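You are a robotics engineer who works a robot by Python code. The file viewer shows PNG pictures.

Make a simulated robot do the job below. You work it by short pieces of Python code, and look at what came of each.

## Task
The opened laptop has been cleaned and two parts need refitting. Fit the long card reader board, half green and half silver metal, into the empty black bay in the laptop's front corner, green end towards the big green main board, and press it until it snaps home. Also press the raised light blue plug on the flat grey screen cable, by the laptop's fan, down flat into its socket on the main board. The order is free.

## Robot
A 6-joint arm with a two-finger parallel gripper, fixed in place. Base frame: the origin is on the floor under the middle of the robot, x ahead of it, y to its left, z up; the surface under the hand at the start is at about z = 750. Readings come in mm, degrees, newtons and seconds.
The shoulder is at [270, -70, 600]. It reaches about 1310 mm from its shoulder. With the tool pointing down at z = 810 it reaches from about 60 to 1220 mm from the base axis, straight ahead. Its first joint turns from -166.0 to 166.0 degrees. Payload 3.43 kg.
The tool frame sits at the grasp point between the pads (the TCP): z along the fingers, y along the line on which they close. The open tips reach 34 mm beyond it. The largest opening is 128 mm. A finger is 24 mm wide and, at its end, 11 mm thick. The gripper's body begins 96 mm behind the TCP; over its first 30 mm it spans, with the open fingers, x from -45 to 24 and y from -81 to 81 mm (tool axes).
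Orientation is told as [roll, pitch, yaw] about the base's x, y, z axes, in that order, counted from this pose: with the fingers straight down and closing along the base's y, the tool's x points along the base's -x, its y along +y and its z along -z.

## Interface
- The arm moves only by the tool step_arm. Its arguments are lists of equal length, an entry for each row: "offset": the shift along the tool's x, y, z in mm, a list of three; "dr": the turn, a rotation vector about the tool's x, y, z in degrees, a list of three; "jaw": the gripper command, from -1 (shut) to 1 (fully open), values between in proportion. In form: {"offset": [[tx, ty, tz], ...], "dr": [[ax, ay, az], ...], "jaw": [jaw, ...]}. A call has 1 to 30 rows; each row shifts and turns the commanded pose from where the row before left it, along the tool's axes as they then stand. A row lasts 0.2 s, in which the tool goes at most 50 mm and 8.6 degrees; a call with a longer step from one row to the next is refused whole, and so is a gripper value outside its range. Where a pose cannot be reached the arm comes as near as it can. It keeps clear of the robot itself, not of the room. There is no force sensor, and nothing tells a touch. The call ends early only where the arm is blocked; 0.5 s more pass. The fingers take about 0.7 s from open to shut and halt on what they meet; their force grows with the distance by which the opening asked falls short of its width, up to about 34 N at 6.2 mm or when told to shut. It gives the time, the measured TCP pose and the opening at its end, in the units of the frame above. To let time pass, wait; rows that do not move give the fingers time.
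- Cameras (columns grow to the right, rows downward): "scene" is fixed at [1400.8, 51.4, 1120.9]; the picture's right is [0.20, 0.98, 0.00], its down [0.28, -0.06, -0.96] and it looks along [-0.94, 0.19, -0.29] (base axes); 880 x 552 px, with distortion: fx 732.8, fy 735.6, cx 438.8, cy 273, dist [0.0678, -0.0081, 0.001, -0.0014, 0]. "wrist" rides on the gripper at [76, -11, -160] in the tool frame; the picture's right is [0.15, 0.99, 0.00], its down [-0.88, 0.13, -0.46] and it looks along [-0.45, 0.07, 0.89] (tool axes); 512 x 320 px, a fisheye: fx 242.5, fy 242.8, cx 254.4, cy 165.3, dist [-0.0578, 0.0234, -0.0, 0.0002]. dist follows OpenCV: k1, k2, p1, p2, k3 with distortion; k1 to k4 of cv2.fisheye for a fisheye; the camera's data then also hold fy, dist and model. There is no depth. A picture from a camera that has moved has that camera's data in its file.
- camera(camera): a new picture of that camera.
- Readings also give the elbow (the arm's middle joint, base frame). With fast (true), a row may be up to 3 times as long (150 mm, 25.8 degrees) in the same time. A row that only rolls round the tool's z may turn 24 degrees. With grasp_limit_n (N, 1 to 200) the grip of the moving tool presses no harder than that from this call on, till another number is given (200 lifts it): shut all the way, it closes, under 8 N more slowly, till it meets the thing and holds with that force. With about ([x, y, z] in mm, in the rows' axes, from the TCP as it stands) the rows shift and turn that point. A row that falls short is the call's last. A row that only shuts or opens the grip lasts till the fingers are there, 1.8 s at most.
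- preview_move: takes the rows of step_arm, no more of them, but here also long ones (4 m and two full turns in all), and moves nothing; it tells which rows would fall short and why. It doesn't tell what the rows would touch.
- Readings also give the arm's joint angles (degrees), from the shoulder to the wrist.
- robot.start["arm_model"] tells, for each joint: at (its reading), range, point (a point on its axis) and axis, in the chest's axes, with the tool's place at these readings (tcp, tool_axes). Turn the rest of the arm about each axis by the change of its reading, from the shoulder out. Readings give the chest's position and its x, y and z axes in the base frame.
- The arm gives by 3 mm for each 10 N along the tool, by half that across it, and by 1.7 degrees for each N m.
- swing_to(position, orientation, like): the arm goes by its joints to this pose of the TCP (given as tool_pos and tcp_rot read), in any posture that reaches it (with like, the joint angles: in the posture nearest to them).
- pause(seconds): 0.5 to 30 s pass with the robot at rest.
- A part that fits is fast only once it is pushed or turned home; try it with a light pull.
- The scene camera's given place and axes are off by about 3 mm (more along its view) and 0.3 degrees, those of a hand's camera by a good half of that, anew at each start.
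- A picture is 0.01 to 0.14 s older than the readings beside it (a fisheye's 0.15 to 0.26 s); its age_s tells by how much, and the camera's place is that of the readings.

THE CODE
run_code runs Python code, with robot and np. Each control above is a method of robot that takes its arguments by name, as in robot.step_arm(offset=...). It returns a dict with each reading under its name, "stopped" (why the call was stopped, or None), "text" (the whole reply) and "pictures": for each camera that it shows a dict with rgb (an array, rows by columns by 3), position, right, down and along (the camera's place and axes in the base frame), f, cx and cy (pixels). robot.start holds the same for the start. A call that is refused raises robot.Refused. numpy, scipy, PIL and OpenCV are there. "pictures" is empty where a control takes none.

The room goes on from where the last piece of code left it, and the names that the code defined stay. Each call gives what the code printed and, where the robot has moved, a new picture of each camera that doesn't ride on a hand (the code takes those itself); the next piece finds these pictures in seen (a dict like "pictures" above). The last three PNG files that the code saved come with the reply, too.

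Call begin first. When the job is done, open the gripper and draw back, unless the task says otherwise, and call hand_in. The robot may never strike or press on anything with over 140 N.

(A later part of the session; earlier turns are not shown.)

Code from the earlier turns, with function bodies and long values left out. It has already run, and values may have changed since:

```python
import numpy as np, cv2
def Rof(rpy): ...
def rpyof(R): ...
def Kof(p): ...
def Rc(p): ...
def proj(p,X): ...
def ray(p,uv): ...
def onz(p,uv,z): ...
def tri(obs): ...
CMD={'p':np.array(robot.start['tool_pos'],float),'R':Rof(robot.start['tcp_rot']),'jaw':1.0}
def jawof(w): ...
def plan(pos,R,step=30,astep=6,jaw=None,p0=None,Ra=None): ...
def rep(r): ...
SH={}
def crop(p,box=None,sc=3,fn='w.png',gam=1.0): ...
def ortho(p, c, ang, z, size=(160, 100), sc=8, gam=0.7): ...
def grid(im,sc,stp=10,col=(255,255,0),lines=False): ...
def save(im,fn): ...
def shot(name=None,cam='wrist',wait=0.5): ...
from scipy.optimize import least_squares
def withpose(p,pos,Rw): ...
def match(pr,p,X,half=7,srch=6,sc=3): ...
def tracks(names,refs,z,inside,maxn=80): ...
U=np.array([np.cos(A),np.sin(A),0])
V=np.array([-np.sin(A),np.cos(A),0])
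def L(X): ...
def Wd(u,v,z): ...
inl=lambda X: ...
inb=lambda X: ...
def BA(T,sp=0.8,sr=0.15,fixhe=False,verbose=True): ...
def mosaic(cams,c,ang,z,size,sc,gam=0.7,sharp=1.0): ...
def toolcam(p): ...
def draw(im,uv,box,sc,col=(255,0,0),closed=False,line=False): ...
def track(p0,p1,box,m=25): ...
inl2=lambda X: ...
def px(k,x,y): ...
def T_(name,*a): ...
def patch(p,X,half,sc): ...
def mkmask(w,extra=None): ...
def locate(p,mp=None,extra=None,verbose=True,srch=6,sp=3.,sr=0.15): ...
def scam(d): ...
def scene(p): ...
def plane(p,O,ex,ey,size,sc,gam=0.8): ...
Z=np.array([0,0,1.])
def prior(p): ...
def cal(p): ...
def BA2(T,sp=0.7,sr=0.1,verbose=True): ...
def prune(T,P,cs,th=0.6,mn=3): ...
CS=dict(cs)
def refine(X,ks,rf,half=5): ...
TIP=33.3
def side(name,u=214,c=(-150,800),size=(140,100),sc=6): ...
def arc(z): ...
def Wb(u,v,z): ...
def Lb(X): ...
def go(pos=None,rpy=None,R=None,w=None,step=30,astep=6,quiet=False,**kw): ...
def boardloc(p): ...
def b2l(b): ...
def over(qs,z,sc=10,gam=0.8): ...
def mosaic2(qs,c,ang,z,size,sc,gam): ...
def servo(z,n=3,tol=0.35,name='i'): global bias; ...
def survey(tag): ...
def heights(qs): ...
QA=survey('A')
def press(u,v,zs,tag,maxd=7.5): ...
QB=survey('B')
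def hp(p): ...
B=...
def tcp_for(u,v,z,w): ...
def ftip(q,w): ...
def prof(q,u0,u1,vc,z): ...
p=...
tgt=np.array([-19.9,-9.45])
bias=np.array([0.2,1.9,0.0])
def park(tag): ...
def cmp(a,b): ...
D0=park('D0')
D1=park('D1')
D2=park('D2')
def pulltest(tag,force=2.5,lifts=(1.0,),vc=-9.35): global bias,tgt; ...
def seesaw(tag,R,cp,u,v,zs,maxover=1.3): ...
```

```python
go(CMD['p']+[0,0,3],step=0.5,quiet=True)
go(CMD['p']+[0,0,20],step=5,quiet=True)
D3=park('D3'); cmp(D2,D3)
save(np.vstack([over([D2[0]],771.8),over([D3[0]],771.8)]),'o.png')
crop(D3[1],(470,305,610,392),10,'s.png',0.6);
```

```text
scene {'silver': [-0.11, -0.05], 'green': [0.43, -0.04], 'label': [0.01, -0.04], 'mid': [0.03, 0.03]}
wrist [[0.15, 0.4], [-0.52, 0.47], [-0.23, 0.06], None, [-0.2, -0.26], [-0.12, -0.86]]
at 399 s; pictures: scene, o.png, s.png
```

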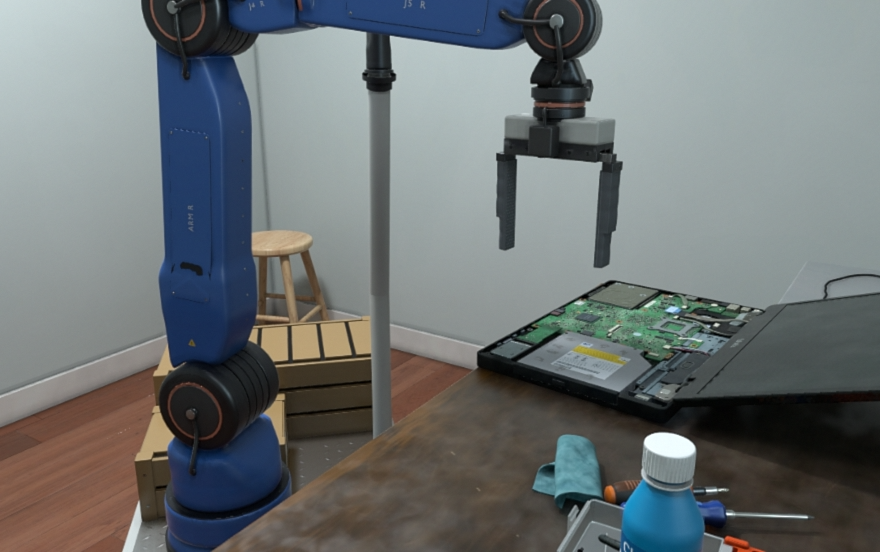

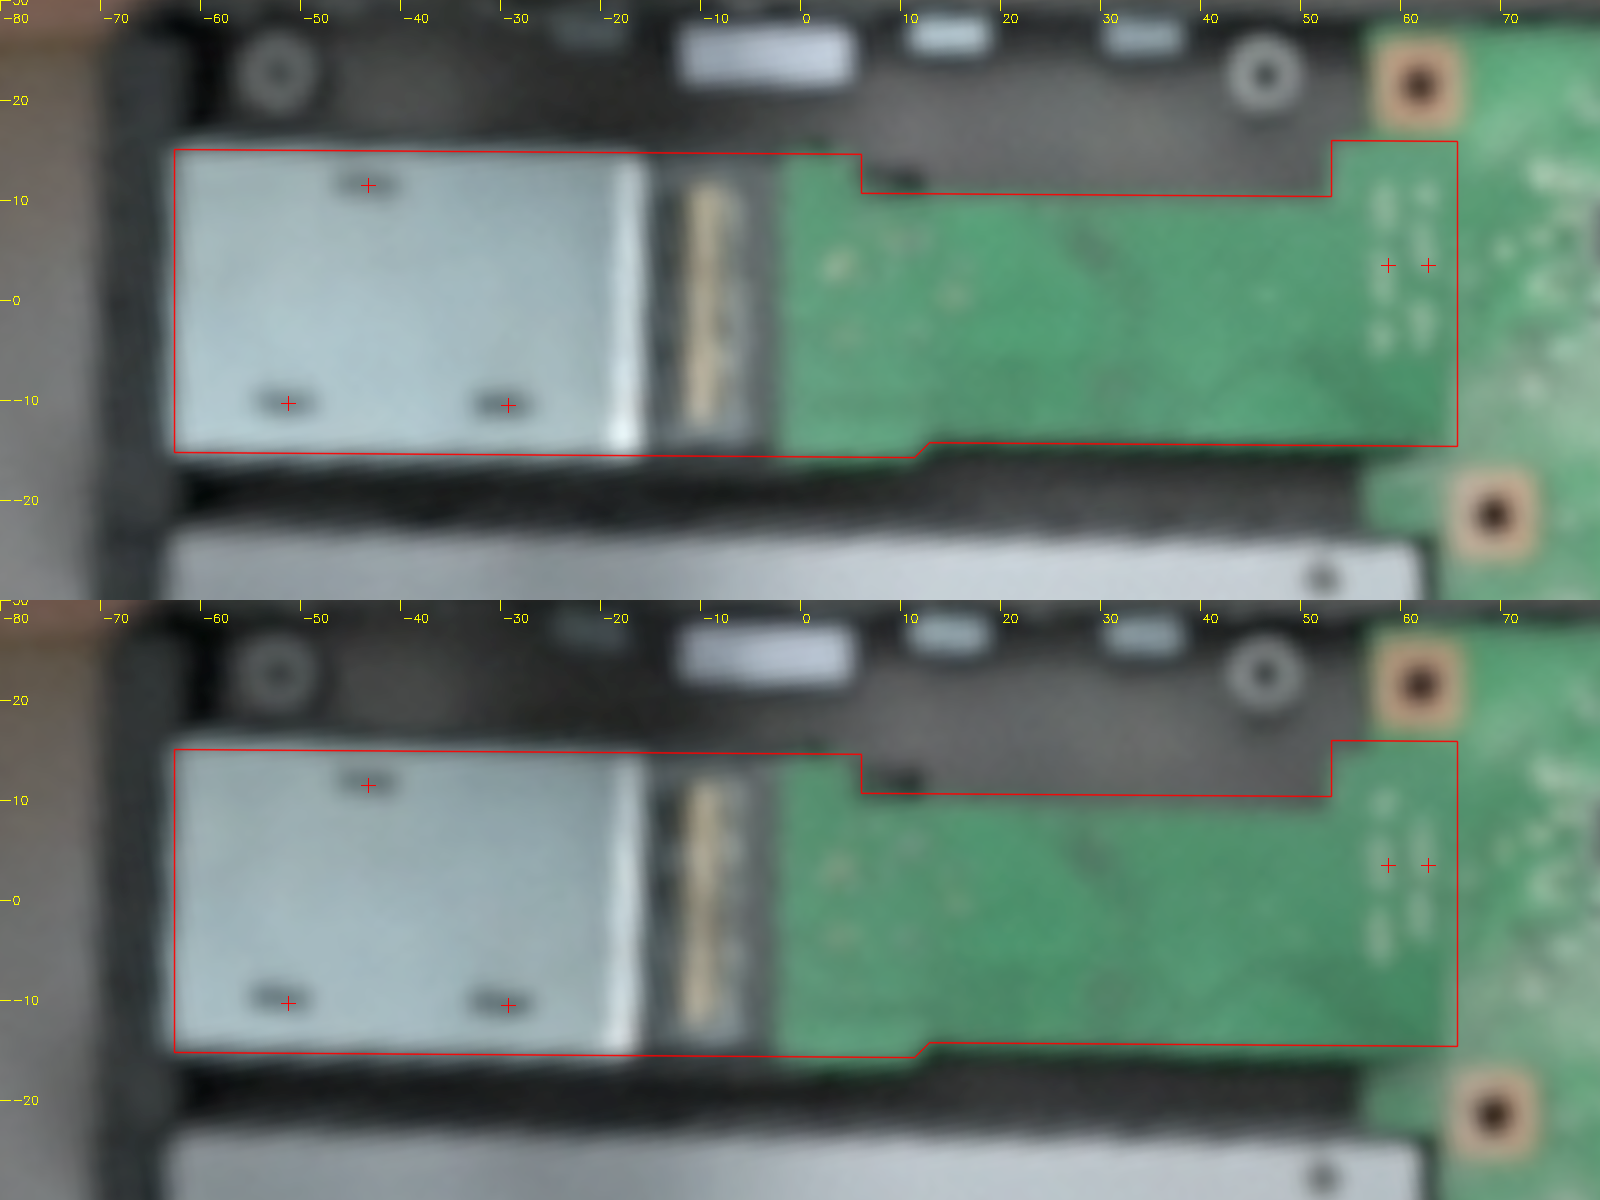

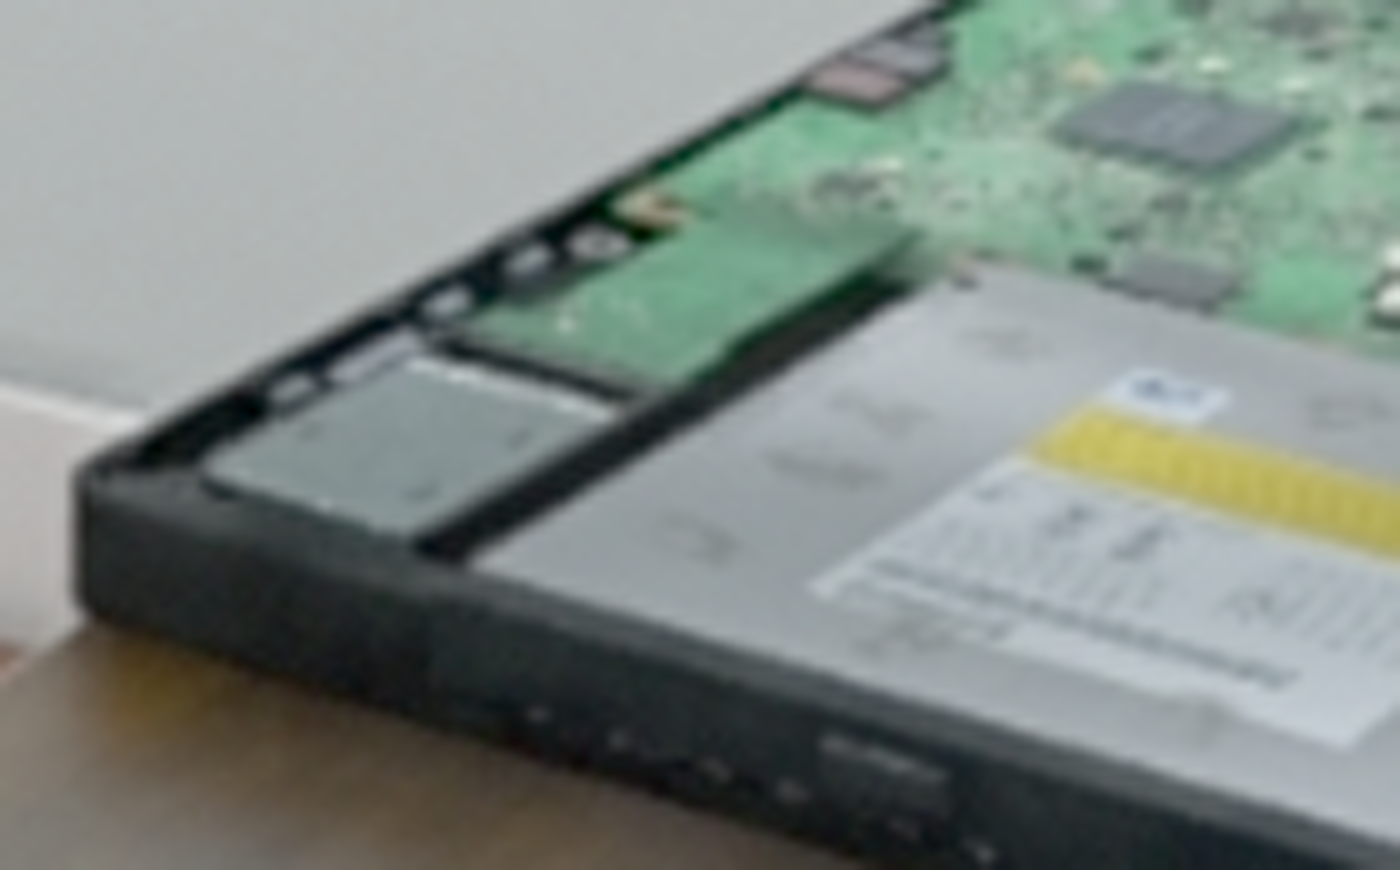

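```python
SCB=5
TB=mosaic([CS[f'b{i}'] for i in(1,2,3,5,6,7)],(880,122),135.3,756.1,(160,50),SCB,gam=1,sharp=0).astype(np.float32)
FE=[(-48.6,9.5,5.5,3),(-56.6,-10.5,5.5,3.2),(-34.6,-10.5,5.5,3.2),(-21,0,5,11),(0.7,10,5,4.5),(47.7,10,5,4.5),(6.5,-15.5,6,3.5),(-22,13,5,3),(-22,-15,5,3)]
def bpose(qs,z=771.6,verbose=True):
    rows=[];rhs=[]
    for q in qs:
        I=ortho(q,Wd(5.4,-8.28,0),130.6,z,(160,50),SCB,1.0).astype(np.float32)
        for (u,v,hu,hv) in FE:
            x=int(round((80+u)*SCB)); y=int(round((25-v)*SCB)); a=int(hu*SCB); b=int(hv*SCB); m=3*SCB
            r=cv2.matchTemplate(I[y-b-m:y+b+m+1,x-a-m:x+a+m+1],TB[y-b:y+b+1,x-a:x+a+1],cv2.TM_CCOEFF_NORMED); _,mx,_,(ix,iy)=cv2.minMaxLoc(r)
            if mx<0.75 or ix in(0,2*m) or iy in(0,2*m): continue
            f=lambda a,b,c:0.5*(a-c)/(a-2*b+c)
            du=(ix+f(*r[iy,ix-1:ix+2])-m)/SCB; dv=-(iy+f(*r[iy-1:iy+2,ix])-m)/SCB
            if (u,v)!=(6.5,-15.5): rows.append([1,0,-(v+1.25)]); rhs.append(du)
            if (u,v)!=(-21,0): rows.append([0,1,u+25.4]); rhs.append(dv)
    A_=np.array(rows,float); b_=np.array(rhs); s=least_squares(lambda x:(A_@x-b_)/0.25,np.zeros(3),loss='soft_l1',x_scale=[1,1,.01]).x
    if verbose: print('board du %.2f dv(grip) %.2f yaw %.2f dv(conn) %.2f n %d'%(s[0],s[1],np.degrees(s[2]),s[1]+81*s[2],len(b_)))
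    return s
for nm,qs in(('A',QA),('B',QB),('D0',[D0[0]]),('D1',[D1[0]]),('D2',[D2[0]]),('D3',[D3[0]])): print(nm,end=' '); bpose(qs)
def realign(du=0.4,dv=0.0):
    global tgt,bias
    go(Wd(-20,-10.7,790+TIP),[0.08,0.1,-49.58],w=39,quiet=True,grasp_limit_n=200)
    go(Wd(-20,-10.7,778+TIP),step=5,quiet=True)
    tgt=np.array([-20.6,-9.45]); bias=np.array([0.0,1.5,0.0])
    q=servo(774,n=1,name='m'); zc=771.5
    for i in range(8):
        q=servo(zc,n=1,name='m'); e=q['tp'][2]-TIP
        if 770.55<e<771.25: break
        zc+=-0.7 if e>771 else 0.7
    go(w=0,grasp_limit_n=6,quiet=True); robot.pause(seconds=1.5)
    p=shot('m'); q=locate(p); s=bpose([q]); t_=L(q['tp']); print('w',p['gripper_width'])
    tgt=t_[:2]+[du-s[0],dv-s[1]]; z0=t_[2]-TIP; print('tgt',tgt)
    for zc in (z0+1.3,z0+0.5)*5:
        q=servo(zc,n=1,name='m'); e=L(q['tp'])-[0,0,TIP]
        if e[2]<z0+1.0 and np.abs(e[:2]-tgt).max()<0.3: break
    bpose([q],771.6+max(e[2]-z0,0))
    go(w=39,grasp_limit_n=200,quiet=True); robot.pause(seconds=0.5)
    go(CMD['p']+[0,0,12],step=3,quiet=True)
realign()
E0=park('E0'); bpose([E0[0]]); save(over([E0[0]],771.6),'o.png')
```

```text
A board du 0.65 dv(grip) -0.07 yaw 0.35 dv(conn) 0.42 n 76
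B board du 0.31 dv(grip) -0.32 yaw 0.31 dv(conn) 0.12 n 78
D0 board du -0.69 dv(grip) 0.17 yaw 0.08 dv(conn) 0.28 n 16
D1 board du -0.77 dv(grip) -0.36 yaw 0.12 dv(conn) -0.19 n 15
D2 board du -0.40 dv(grip) 0.04 yaw 0.04 dv(conn) 0.09 n 16
D3 board du -0.68 dv(grip) 0.04 yaw -0.85 dv(conn) -1.15 n 15
774 seen [-21.17  -9.72 774.73] e [-0.57 -0.27  0.73] rpy [  0.1   -0.11 -49.59]
771.5 seen [-20.65  -9.67 772.74] e [-0.05 -0.22  1.24] rpy [  0.1   -0.1  -49.61]
770.8 seen [-20.34  -9.76 772.29] e [ 0.26 -0.31  1.49] rpy [  0.07  -0.11 -49.6 ]
770.0999999999999 seen [-20.67  -9.01 770.66] e [-0.07  0.44  0.56] rpy [  0.07  -0.09 -49.58]
n 88 rms 0.16 cmd [-20.26 -10.79 803.4 ] seen [-20.66  -9.21 804.08] drot [-0.16 -0.02 -0.  ] read [-20.8   -8.68 804.2 ]
board du -0.74 dv(grip) 0.16 yaw -0.06 dv(conn) 0.08 n 15
w 33.9
tgt [-19.52  -9.37]
772.0776861838552 seen [-19.62 -10.07 772.02] e [-0.1  -0.7  -0.06] rpy [ -0.02  -0.12 -49.63]
771.2776861838553 seen [-19.05  -9.32 771.59] e [0.46 0.05 0.31] rpy [  0.    -0.04 -49.61]
772.0776861838552 seen [-18.68  -9.35 772.92] e [0.84 0.01 0.85] rpy [ -0.02  -0.04 -49.63]
771.2776861838553 seen [-19.79  -9.26 772.24] e [-0.27  0.11  0.97] rpy [ -0.03  -0.05 -49.61]
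772.0776861838552 seen [-20.09  -8.56 772.44] e [-0.58  0.8   0.36] rpy [ -0.    -0.04 -49.59]
771.2776861838553 seen [-19.58  -9.31 771.51] e [-0.06  0.05  0.23] rpy [ -0.    -0.07 -49.61]
board du 0.32 dv(grip) 0.06 yaw -0.07 dv(conn) -0.04 n 15
board du 0.61 dv(grip) -0.29 yaw -0.03 dv(conn) -0.34 n 15
at 422 s; pictures: scene, o.png
```

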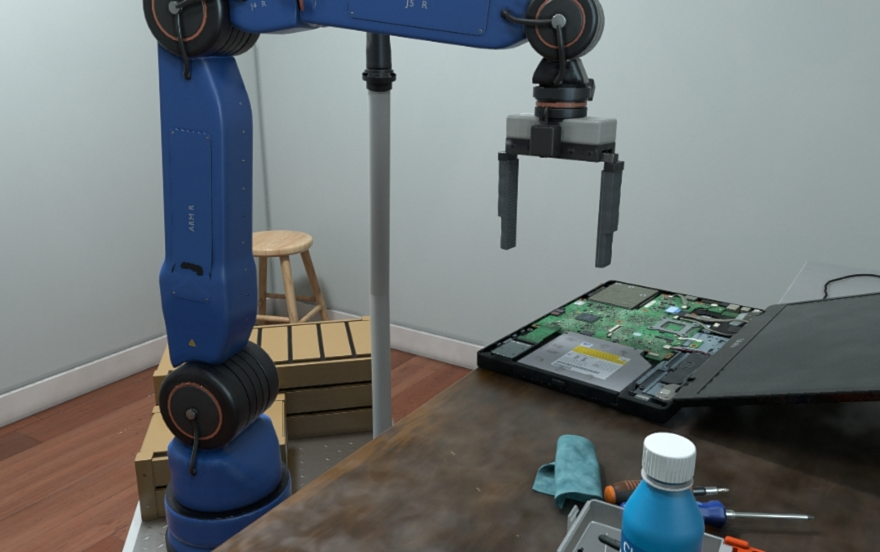

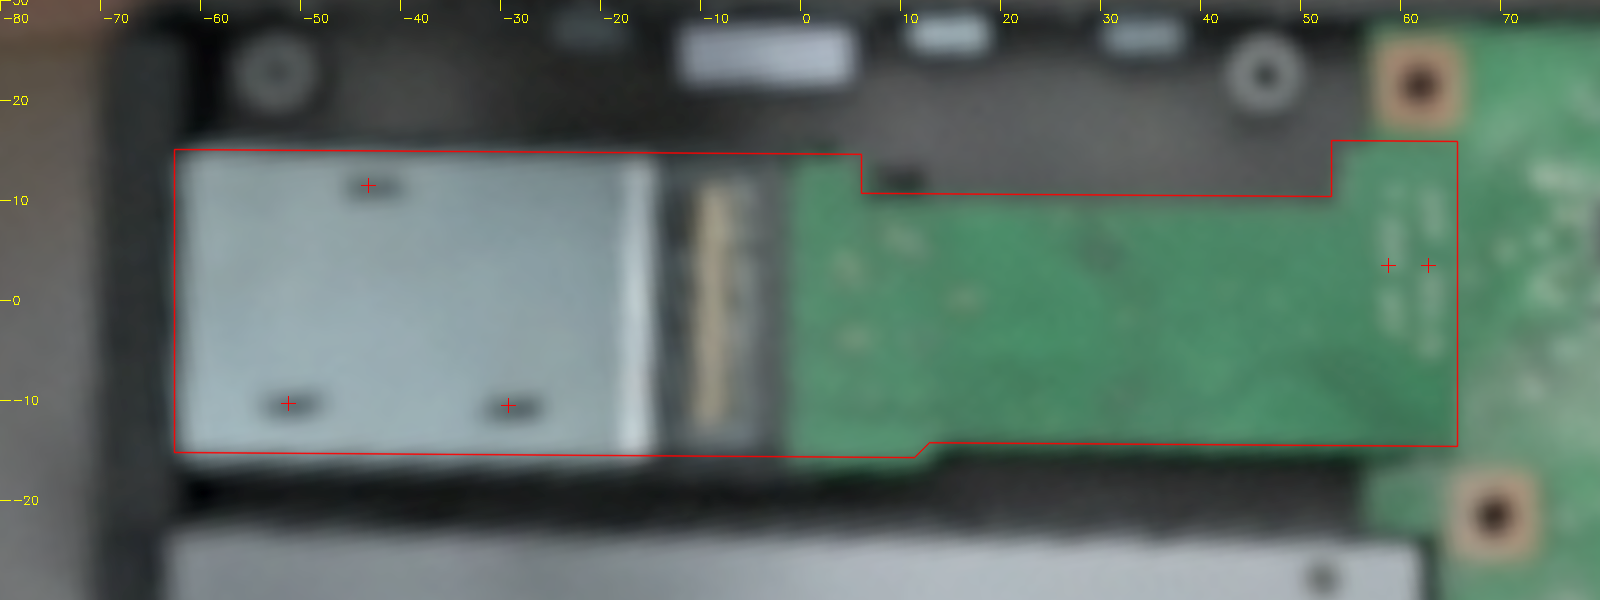

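```python
def press2(u,v,zs,tag,maxd):
    go(Wd(u,v-1.3,830),[0.08,0.1,-49.58],w=0,quiet=True,grasp_limit_n=200); robot.pause(seconds=0.5)
    go(Wd(u,v-1.3,777+TIP),step=8,quiet=True)
    for z in zs:
        go(Wd(u,v-1.3,z+TIP),step=1.5,quiet=True)
        p=shot(f'{tag}{z}'); q=locate(p,verbose=False); s=L(q['tp'])-[0,0,TIP]
        print(z,'tip seen',s,'over',round(s[2]-z,2),'read',round(p['tool_pos'][2]-TIP,1),rpyof(q['tR']))
        if s[2]-z>maxd: break
    go(Wd(u,v-1.3,778+TIP),step=3,quiet=True); go(Wd(u,v-1.3,825),step=8,quiet=True)
press2(58,-6,[773,771.5,770,768,766,764.5,763],'pa',8.3)
E1=park('E1'); bpose([E1[0]]); cmp(E0,E1)
press2(12,-10,[774,772.5,771,769,767,765,763.5],'pb',7.5)
E2=park('E2'); bpose([E2[0]]); cmp(E1,E2)
```

```text
773 tip seen [ 58.1   -5.65 773.45] over 0.45 read 773.6 [  0.06   0.03 -49.63]
771.5 tip seen [ 57.91  -4.99 771.98] over 0.48 read 771.8 [  0.05  -0.   -49.61]
770 tip seen [ 57.73  -5.42 771.81] over 1.81 read 771.7 [  0.03   0.07 -49.63]
768 tip seen [ 57.7   -5.62 771.83] over 3.83 read 770.9 [ -0.01   0.02 -49.64]
766 tip seen [ 57.47  -5.73 771.85] over 5.85 read 770.8 [  0.09   0.12 -49.63]
764.5 tip seen [ 57.47  -5.74 771.69] over 7.19 read 770.7 [  0.13  -0.01 -49.65]
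763 tip seen [ 57.43  -5.66 771.7 ] over 8.7 read 770.7 [  0.25   0.04 -49.59]
board du -0.30 dv(grip) -1.58 yaw -0.13 dv(conn) -1.77 n 15
scene {'silver': [0.53, 0.38], 'green': [0.39, 0.16], 'label': [0.06, -0.02], 'mid': [0.25, 0.29]}
wrist [[-1.06, -1.17], [-1.1, -1.31], [-1.11, -1.23], [-0.71, 0.67], [-0.76, -1.11], [-0.72, -1.33]]
774 tip seen [ 11.34  -9.75 775.31] over 1.31 read 774.6 [ -0.12  -0.   -49.52]
772.5 tip seen [ 11.71  -9.84 773.72] over 1.22 read 773.3 [ -0.12   0.01 -49.51]
771 tip seen [ 11.61  -9.89 771.98] over 0.98 read 770.7 [ -0.08   0.03 -49.5 ]
769 tip seen [ 11.46 -10.19 771.94] over 2.94 read 770.6 [ -0.08  -0.03 -49.53]
767 tip seen [ 11.48 -10.19 771.9 ] over 4.9 read 770.6 [ -0.04  -0.03 -49.52]
765 tip seen [ 11.37 -10.19 771.91] over 6.91 read 770.6 [ -0.01   0.04 -49.52]
763.5 tip seen [ 11.34 -10.19 771.88] over 8.38 read 771.9 [ -0.    -0.03 -49.54]
board du -0.64 dv(grip) -2.04 yaw -0.21 dv(conn) -2.33 n 15
scene {'silver': [0.44, 0.23], 'green': [0.07, -0.02], 'label': [0.04, -0.05], 'mid': [0.05, 0.07]}
wrist [[-0.44, -0.43], [-0.2, -0.45], [-0.43, -0.41], [-0.44, -1.46], [-0.27, -0.42], [-0.4, -0.63]]
at 454 s; pictures: scene
```

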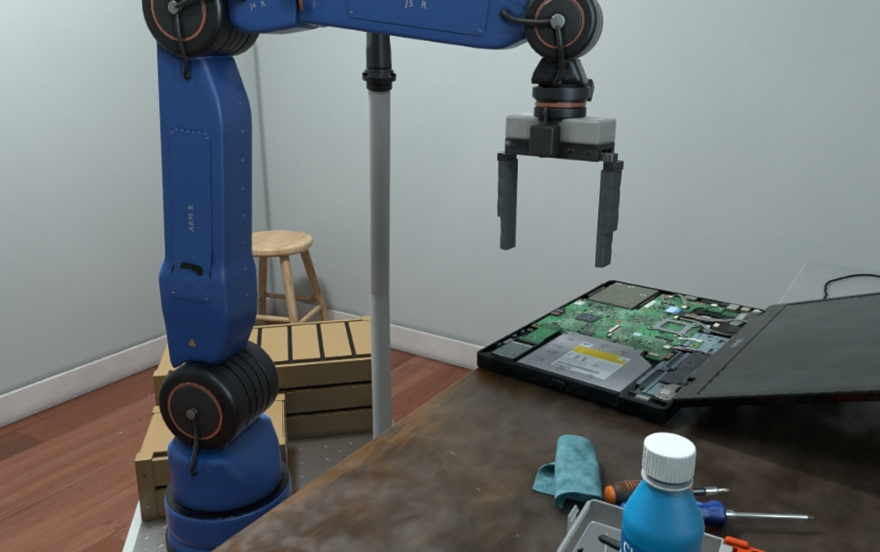

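```python
def seesaw(tag,zs=(773.2,772.4,771.8,771.2,770.6,770.0,769.4),maxover=1.2):
    R=Rof([0.08,15,-49.5]); cp=(-12,0,TIP); u,v=-60,-9.4
    f=lambda z:Wd(u,v,z)-R@np.array(cp)+0.4*U-1.0*V-0.3*Z
    go(f(800),R=R,w=0,step=15,astep=4,quiet=True); go(f(775),step=5,quiet=True)
    s0=scene(shot(tag+'s','scene')); res='?'
    for z in zs:
        go(f(z),step=2,quiet=True)
        p=shot(f'{tag}w{z}'); q=locate(p,verbose=False); c=L(q['tp']+q['tR']@np.array(cp)); s1=scene(shot(f'{tag}s{z}','scene'))
        tr={k:np.round(track(hp(s0),hp(s1),bx,6)[0].astype(float),2).tolist() for k,bx in B.items() if k in('green','mid')}
        print(z,'corner',c,'over %.2f'%(c[2]-z),tr)
        if tr['mid'][1]<-0.7: res='tilts'; break
        if c[2]-z>maxover and z<771: res='resists'; break
    save(np.hstack([crop(s,(480,315,570,370),10,None,0.6) for s in(s0,s1)]),'s.png')
    go(CMD['p']+[0,0,3],step=0.6,quiet=True); go(CMD['p']+[0,0,20],step=5,quiet=True)
    print(res); return res
seesaw('sb')
E3=park('E3'); bpose([E3[0]]);
```

```text
773.2 corner [-60.19  -8.9  773.76] over 0.56 {'green': [-0.32, 0.02], 'mid': [0.02, -0.09]}
772.4 corner [-60.23  -8.91 773.81] over 1.41 {'green': [-0.31, 0.05], 'mid': [0.04, -0.08]}
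771.8 corner [-60.62  -9.38 772.99] over 1.19 {'green': [-0.31, 0.02], 'mid': [0.07, -0.07]}
771.2 corner [-60.12  -9.23 771.84] over 0.64 {'green': [-1.88, -0.21], 'mid': [0.11, -0.64]}
770.6 corner [-60.5   -8.39 771.36] over 0.76 {'green': [-3.73, 0.24], 'mid': [0.14, -1.18]}
tilts
board du -0.59 dv(grip) -2.02 yaw -0.52 dv(conn) -2.75 n 15
at 472 s; pictures: scene, s.png
```

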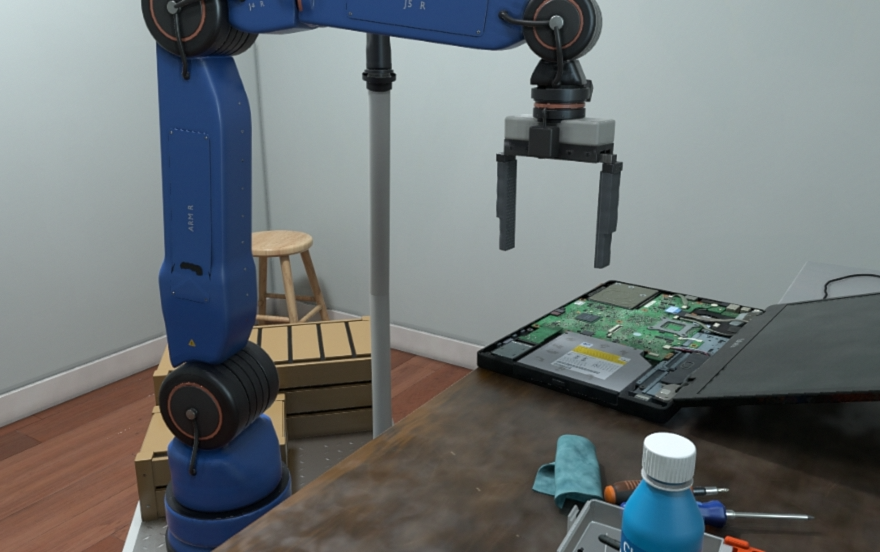

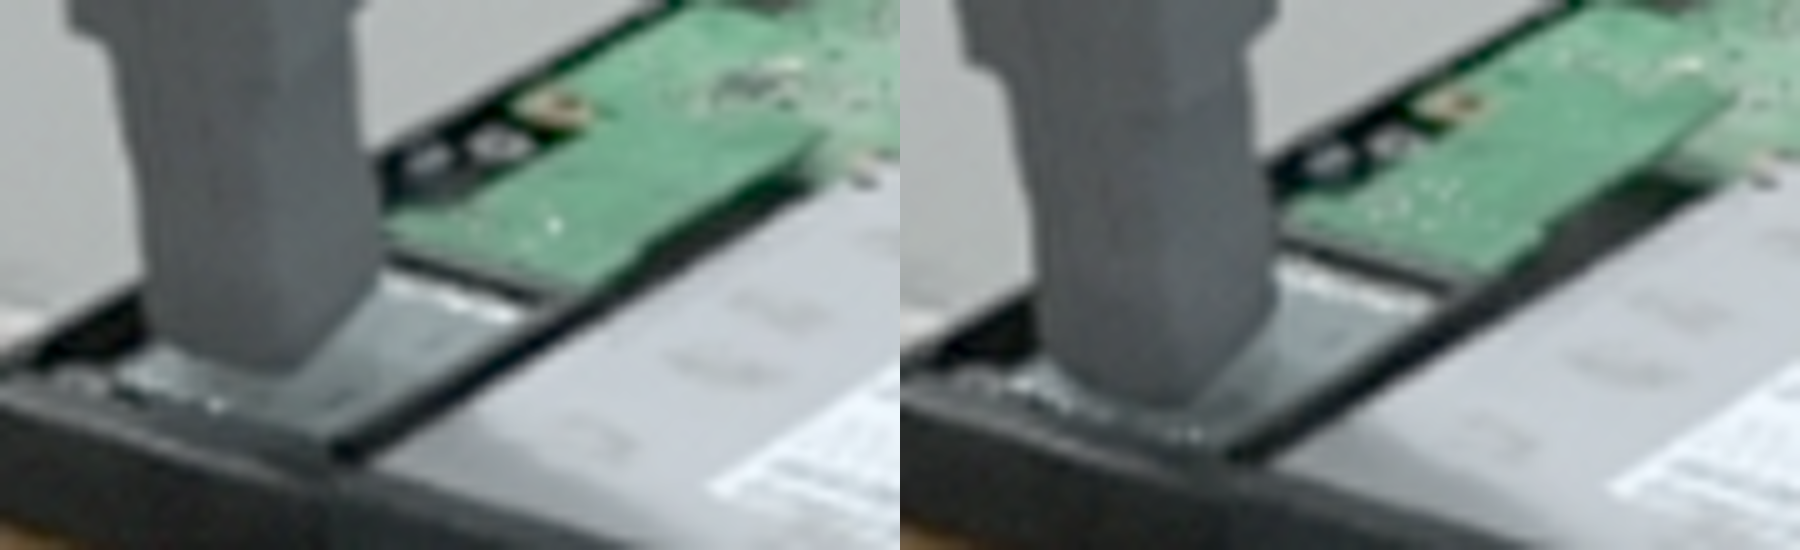

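```python
q=SH['u2']; Rt=Rof(q['tcp_rot']); tp=np.array(q['tool_pos'])
ims=[]
for zt in(30.5,32.3):
    ims.append(grid(plane(q,tp+Rt@[70,0,zt],Rt[:,0],-Rt[:,1],(50,44),16,0.6),16,5,lines=True))
save(np.hstack(ims),'s.png')
RY=Rof([0,0,130.5])
go(Wd(54,-10,860),R=RY,w=0,quiet=True); robot.pause(seconds=0.5)
go(Wd(54,-10,776+TIP),step=10,quiet=True)
p=shot('f0'); q=locate(p); print(rpyof(q['tR'])); bpose([q]); save(over([q],771.6),'o.png')
```

```text
Traceback (most recent call last):
  File "code54", line 8, in <module>
    go(Wd(54,-10,860),R=RY,w=0,quiet=True); robot.pause(seconds=0.5)
    ~~^^^^^^^^^^^^^^^^^^^^^^^^^^^^^^^^^^^^
  File "code26", line 11, in go
    if 'every row is in reach' not in tx: raise RuntimeError(tx)
                                          ^^^^^^^^^^^^^^^^^^^^^^
RuntimeError: would fall short: row 11, 12, 13, 14, 15, 16, 17, 18, 19, 20, 21, 22, 23, 24, 25, 26, 27, 28, 29, 30 (row 11: joint 6 at its end (1 is at the shoulder); short by 1.0 mm and 3.0 degrees; another posture of the arm reaches the last pose)
at 472 s; pictures: scene, s.png
```

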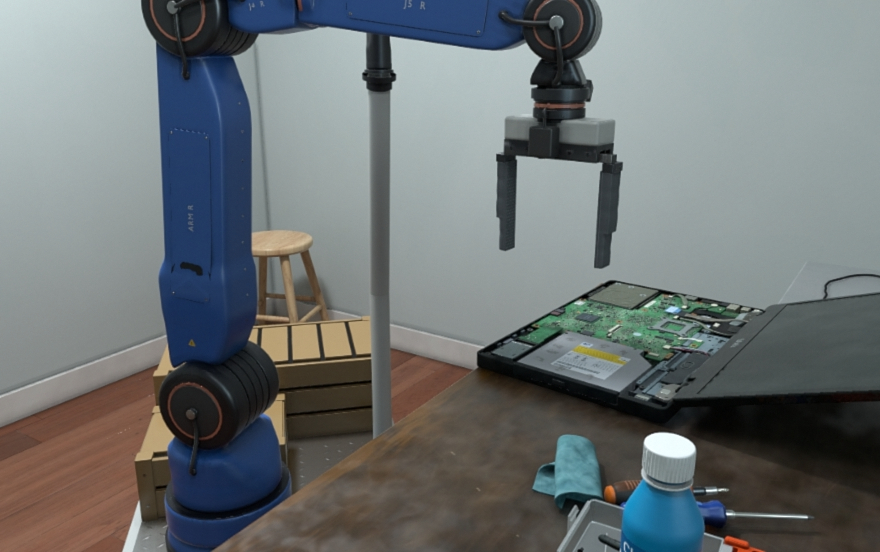

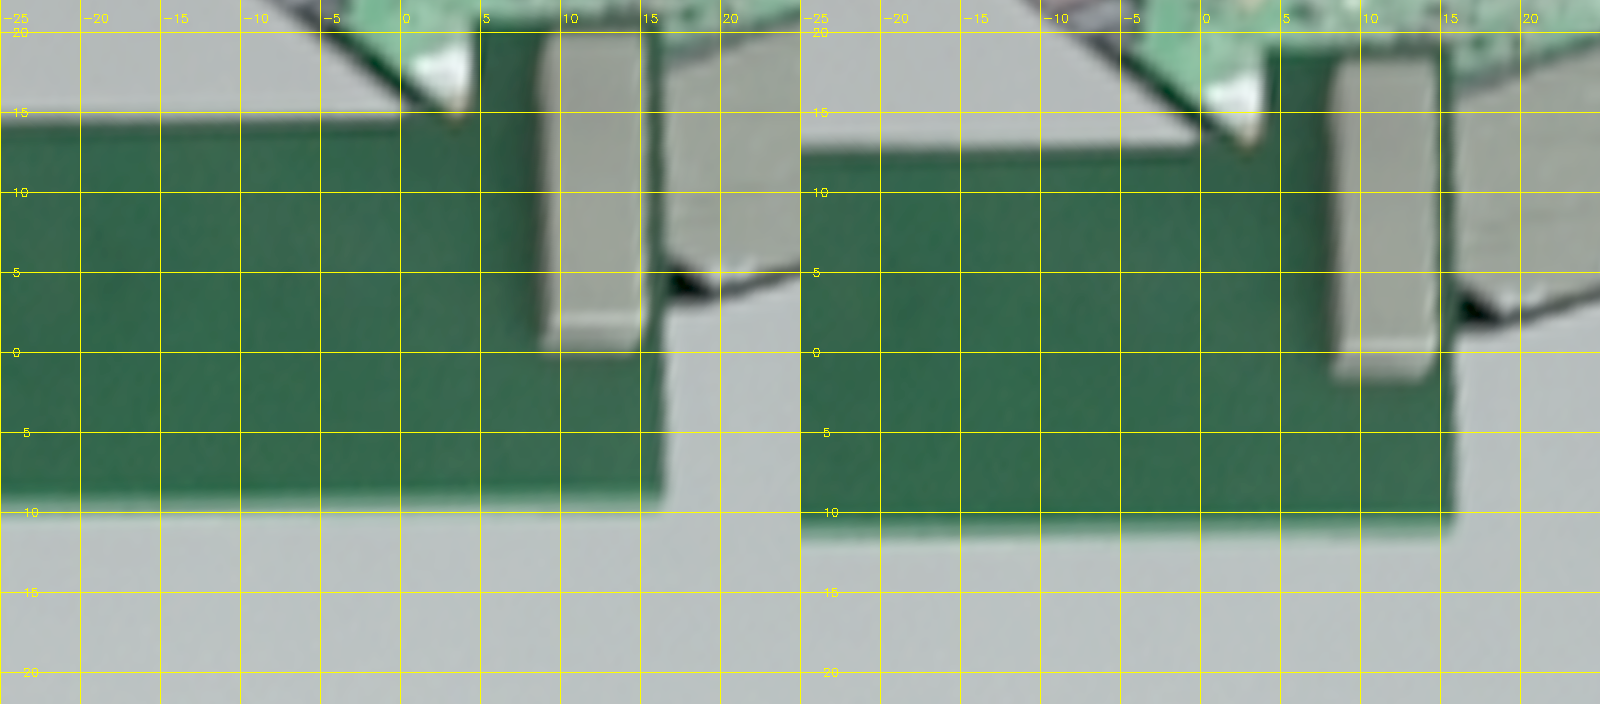

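```python
go(Wd(54,-10,880),[0,0,41],w=0,quiet=True)
go(Wd(54,-10,860),R=RY,quiet=True); robot.pause(seconds=0.5)
go(Wd(54,-10,776+TIP),step=10,quiet=True)
p=shot('f0'); q=locate(p); print(rpyof(q['tR'])); bpose([q]); save(over([q],771.6),'o.png')
```

```text
n 65 rms 0.24 cmd [ 54.  -10.  809.3] seen [ 53.67  -8.1  810.92] drot [-0.2   0.16  0.04] read [ 51.65  -7.8  811.7 ]
[  0.25   0.05 130.54]
board du -0.94 dv(grip) -2.31 yaw -0.32 dv(conn) -2.77 n 12
at 482 s; pictures: scene, o.png
```

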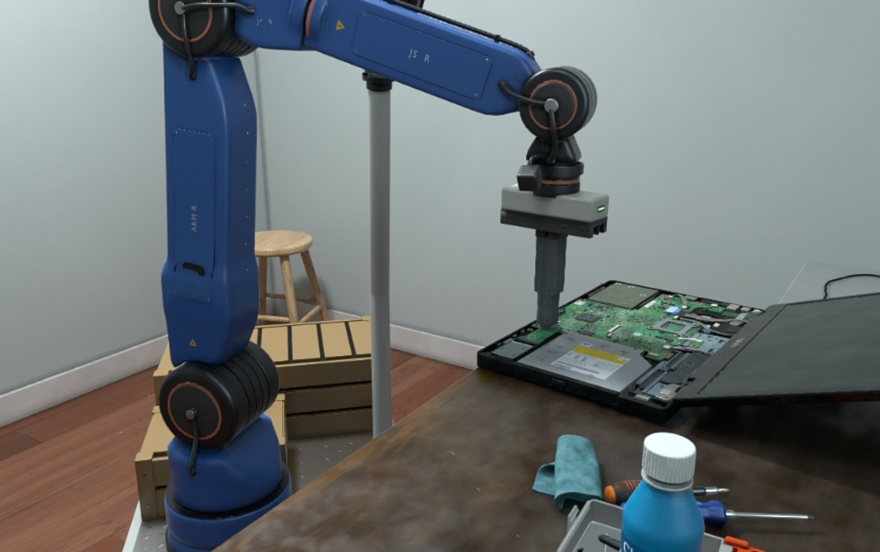

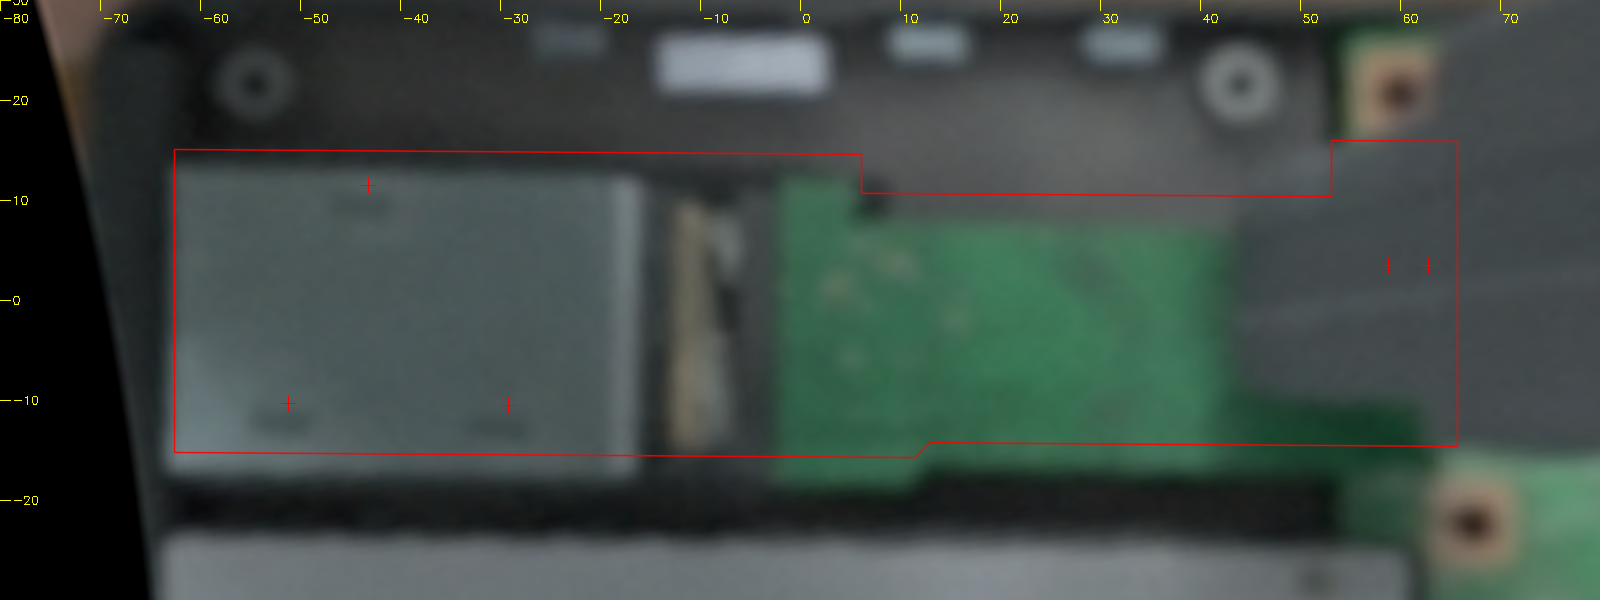

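```python
FC=np.array([54.,-11.2,776.]); FY=130.5
def fmove(du=0,dv=0,z=None,dyaw=0,step=1.0,tag='f'):
    global FY
    FC[0]+=du; FC[1]+=dv; FY+=dyaw
    if z is not None: FC[2]=z
    go(Wd(FC[0],FC[1],FC[2]+TIP),[-0.15,0,FY],step=step,quiet=True)
    p=shot(tag); q=locate(p,verbose=False); t_=L(q['tp']+q['tR']@[0,0,TIP]); s=bpose([q],verbose=False)
    print('cmd',FC,'tip',t_,'rpy',rpyof(q['tR']),'| board du %.2f dv %.2f yaw %.2f dvconn %.2f'%(s[0],s[1],np.degrees(s[2]),s[1]+81*s[2]))
    return q,s,t_
for z in(773,771.5,770.2): q,s,t_=fmove(z=z)
for i in range(3):
    q,s,t_=fmove(du=0.35,dv=0.9,dyaw=0.13)
save(over([q],771.6),'o.png')
```

```text
cmd [ 54.  -11.2 773. ] tip [ 53.33 -10.4  774.34] rpy [ -0.02  -0.04 130.58] | board du -1.02 dv -2.33 yaw -0.31 dvconn -2.77
cmd [ 54.  -11.2 771.5] tip [ 53.52  -9.58 772.82] rpy [ -0.02  -0.04 130.56] | board du -0.90 dv -2.23 yaw -0.60 dvconn -3.07
cmd [ 54.  -11.2 770.2] tip [ 53.21 -10.37 772.11] rpy [ -0.03  -0.   130.57] | board du -0.85 dv -2.33 yaw -0.39 dvconn -2.89
cmd [ 54.35 -10.3  770.2 ] tip [ 53.83  -9.   771.83] rpy [ -0.05  -0.02 130.53] | board du -0.26 dv -1.80 yaw -0.26 dvconn -2.16
cmd [ 54.7  -9.4 770.2] tip [ 53.78  -8.5  771.73] rpy [ -0.09   0.01 130.56] | board du -0.31 dv -1.37 yaw -0.14 dvconn -1.57
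cmd [ 55.05  -8.5  770.2 ] tip [ 53.68  -7.86 771.74] rpy [ -0.08  -0.02 131.06] | board du -0.40 dv -1.39 yaw 0.29 dvconn -0.98
at 489 s; pictures: scene, o.png
```

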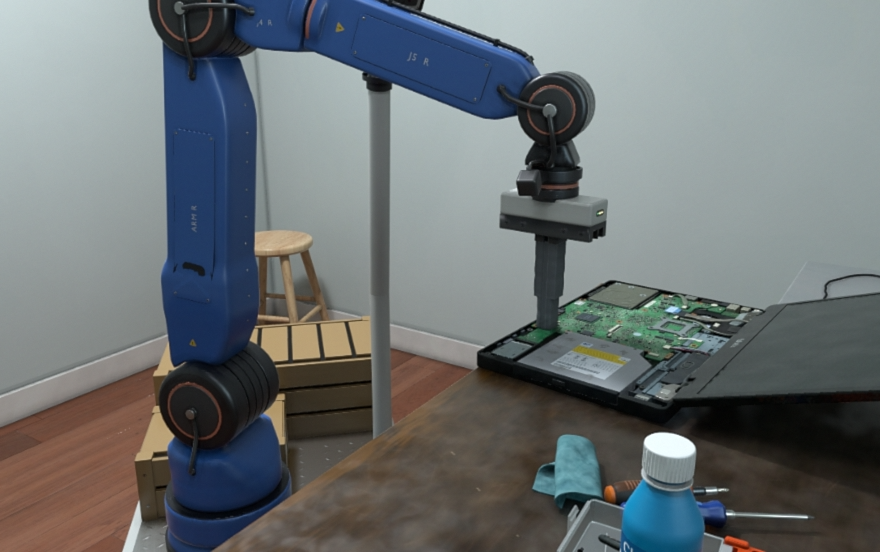

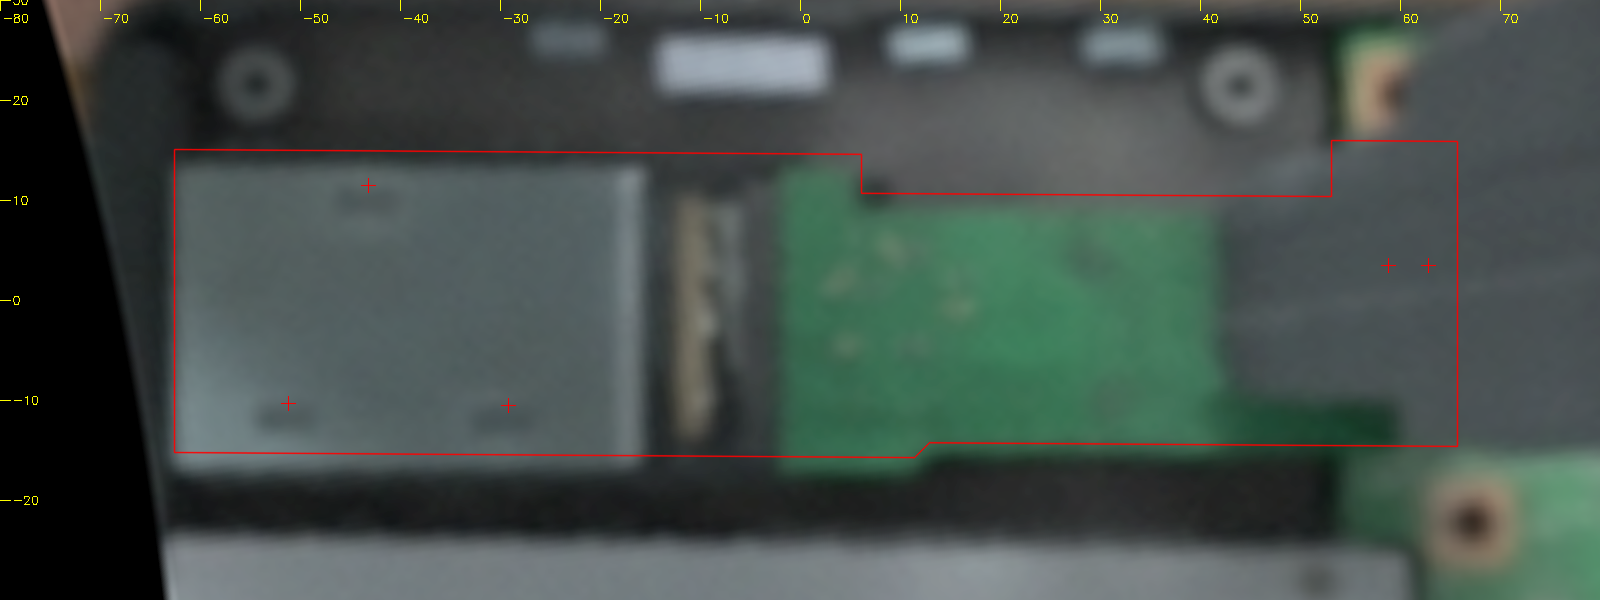

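```python
for i in range(7):
    eu=0.05-s[0]; ev=-0.05-(s[1]+40*s[2])
    if abs(eu)<0.25 and abs(ev)<0.25: break
    q,s,t_=fmove(du=0.7*eu,dv=0.7*ev,z=770.0 if i%2==0 else 770.5)
print('mean offset tip-cmd',t_-FC)
for z in(768.5,766.5,764.5,762.5,761):
    q,s,t_=fmove(z=z,step=1.0)
save(over([q],771.6),'o.png')
```

```text
cmd [ 55.36  -7.7  770.  ] tip [ 54.3   -6.61 771.68] rpy [ -0.09  -0.03 131.05] | board du 0.16 dv -0.31 yaw 0.51 dvconn 0.41
mean offset tip-cmd [-1.06  1.09  1.68]
cmd [ 55.36  -7.7  768.5 ] tip [ 55.02  -6.22 771.77] rpy [ -0.06  -0.01 131.07] | board du 0.90 dv 0.09 yaw 0.51 dvconn 0.81
cmd [ 55.36  -7.7  766.5 ] tip [ 55.08  -6.33 771.66] rpy [  0.06  -0.12 131.03] | board du 0.87 dv 0.01 yaw 0.47 dvconn 0.68
cmd [ 55.36  -7.7  764.5 ] tip [ 54.85  -6.44 771.64] rpy [ -0.09  -0.15 131.04] | board du 0.64 dv -0.11 yaw 0.56 dvconn 0.68
cmd [ 55.36  -7.7  762.5 ] tip [ 54.59  -6.42 771.51] rpy [ -0.17  -0.16 131.05] | board du 0.43 dv -0.11 yaw 0.54 dvconn 0.65
cmd [ 55.36  -7.7  761.  ] tip [ 54.45  -6.39 771.49] rpy [ -0.27  -0.06 131.08] | board du 0.30 dv -0.12 yaw 0.58 dvconn 0.69
at 495 s; pictures: scene, o.png
```

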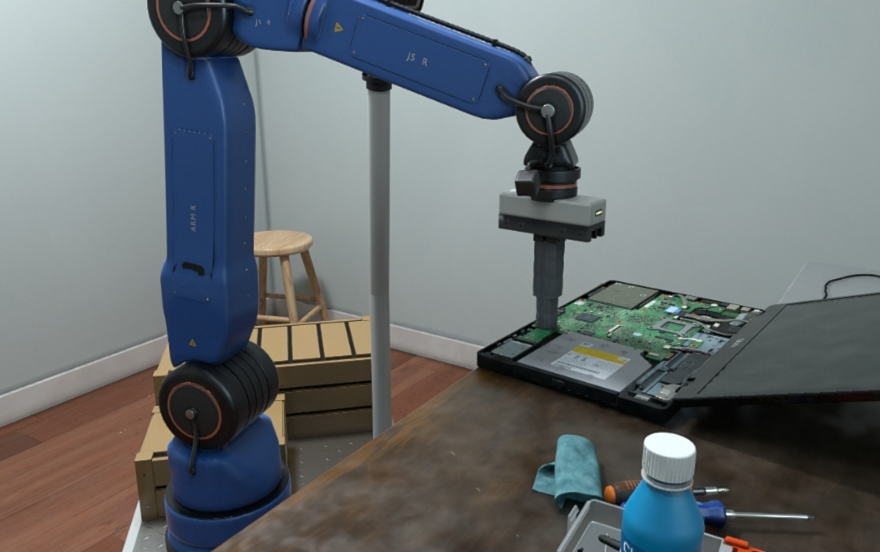

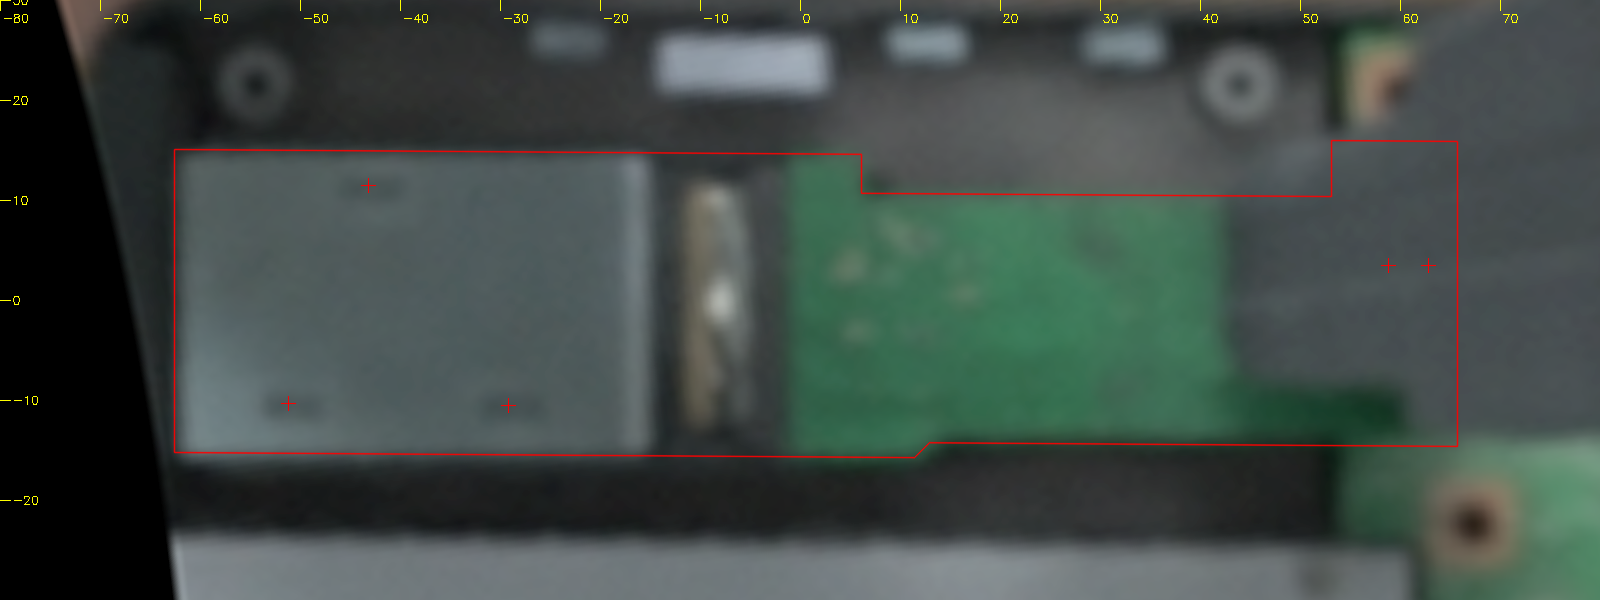

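```python
for z in(765,768,769.7): q,s,t_=fmove(z=z,step=1.5)
q,s,t_=fmove(dv=-1.0)
q,s,t_=fmove(dv=-0.0,dyaw=-0.55)
q,s,t_=fmove(dv=0.7)
```

```text
cmd [ 55.36  -7.7  765.  ] tip [ 54.46  -6.33 771.49] rpy [ -0.12  -0.01 131.04] | board du 0.31 dv -0.04 yaw 0.53 dvconn 0.72
cmd [ 55.36  -7.7  768.  ] tip [ 54.6   -6.38 771.62] rpy [ -0.06  -0.01 131.02] | board du 0.43 dv -0.04 yaw 0.52 dvconn 0.70
cmd [ 55.36  -7.7  769.7 ] tip [ 54.82  -6.48 771.82] rpy [ -0.01   0.   131.04] | board du 0.69 dv -0.14 yaw 0.53 dvconn 0.61
cmd [ 55.36  -8.7  769.7 ] tip [ 55.16  -7.84 771.76] rpy [ -0.01  -0.03 131.03] | board du 0.99 dv -1.12 yaw 0.21 dvconn -0.83
cmd [ 55.36  -8.7  769.7 ] tip [ 55.02  -7.3  771.75] rpy [ -0.03  -0.05 130.54] | board du 0.98 dv -0.07 yaw -0.09 dvconn -0.19
cmd [ 55.36  -8.   769.7 ] tip [ 55.01  -7.28 771.77] rpy [ -0.01  -0.04 130.55] | board du 1.10 dv 0.00 yaw -0.09 dvconn -0.13
at 501 s; pictures: scene
```

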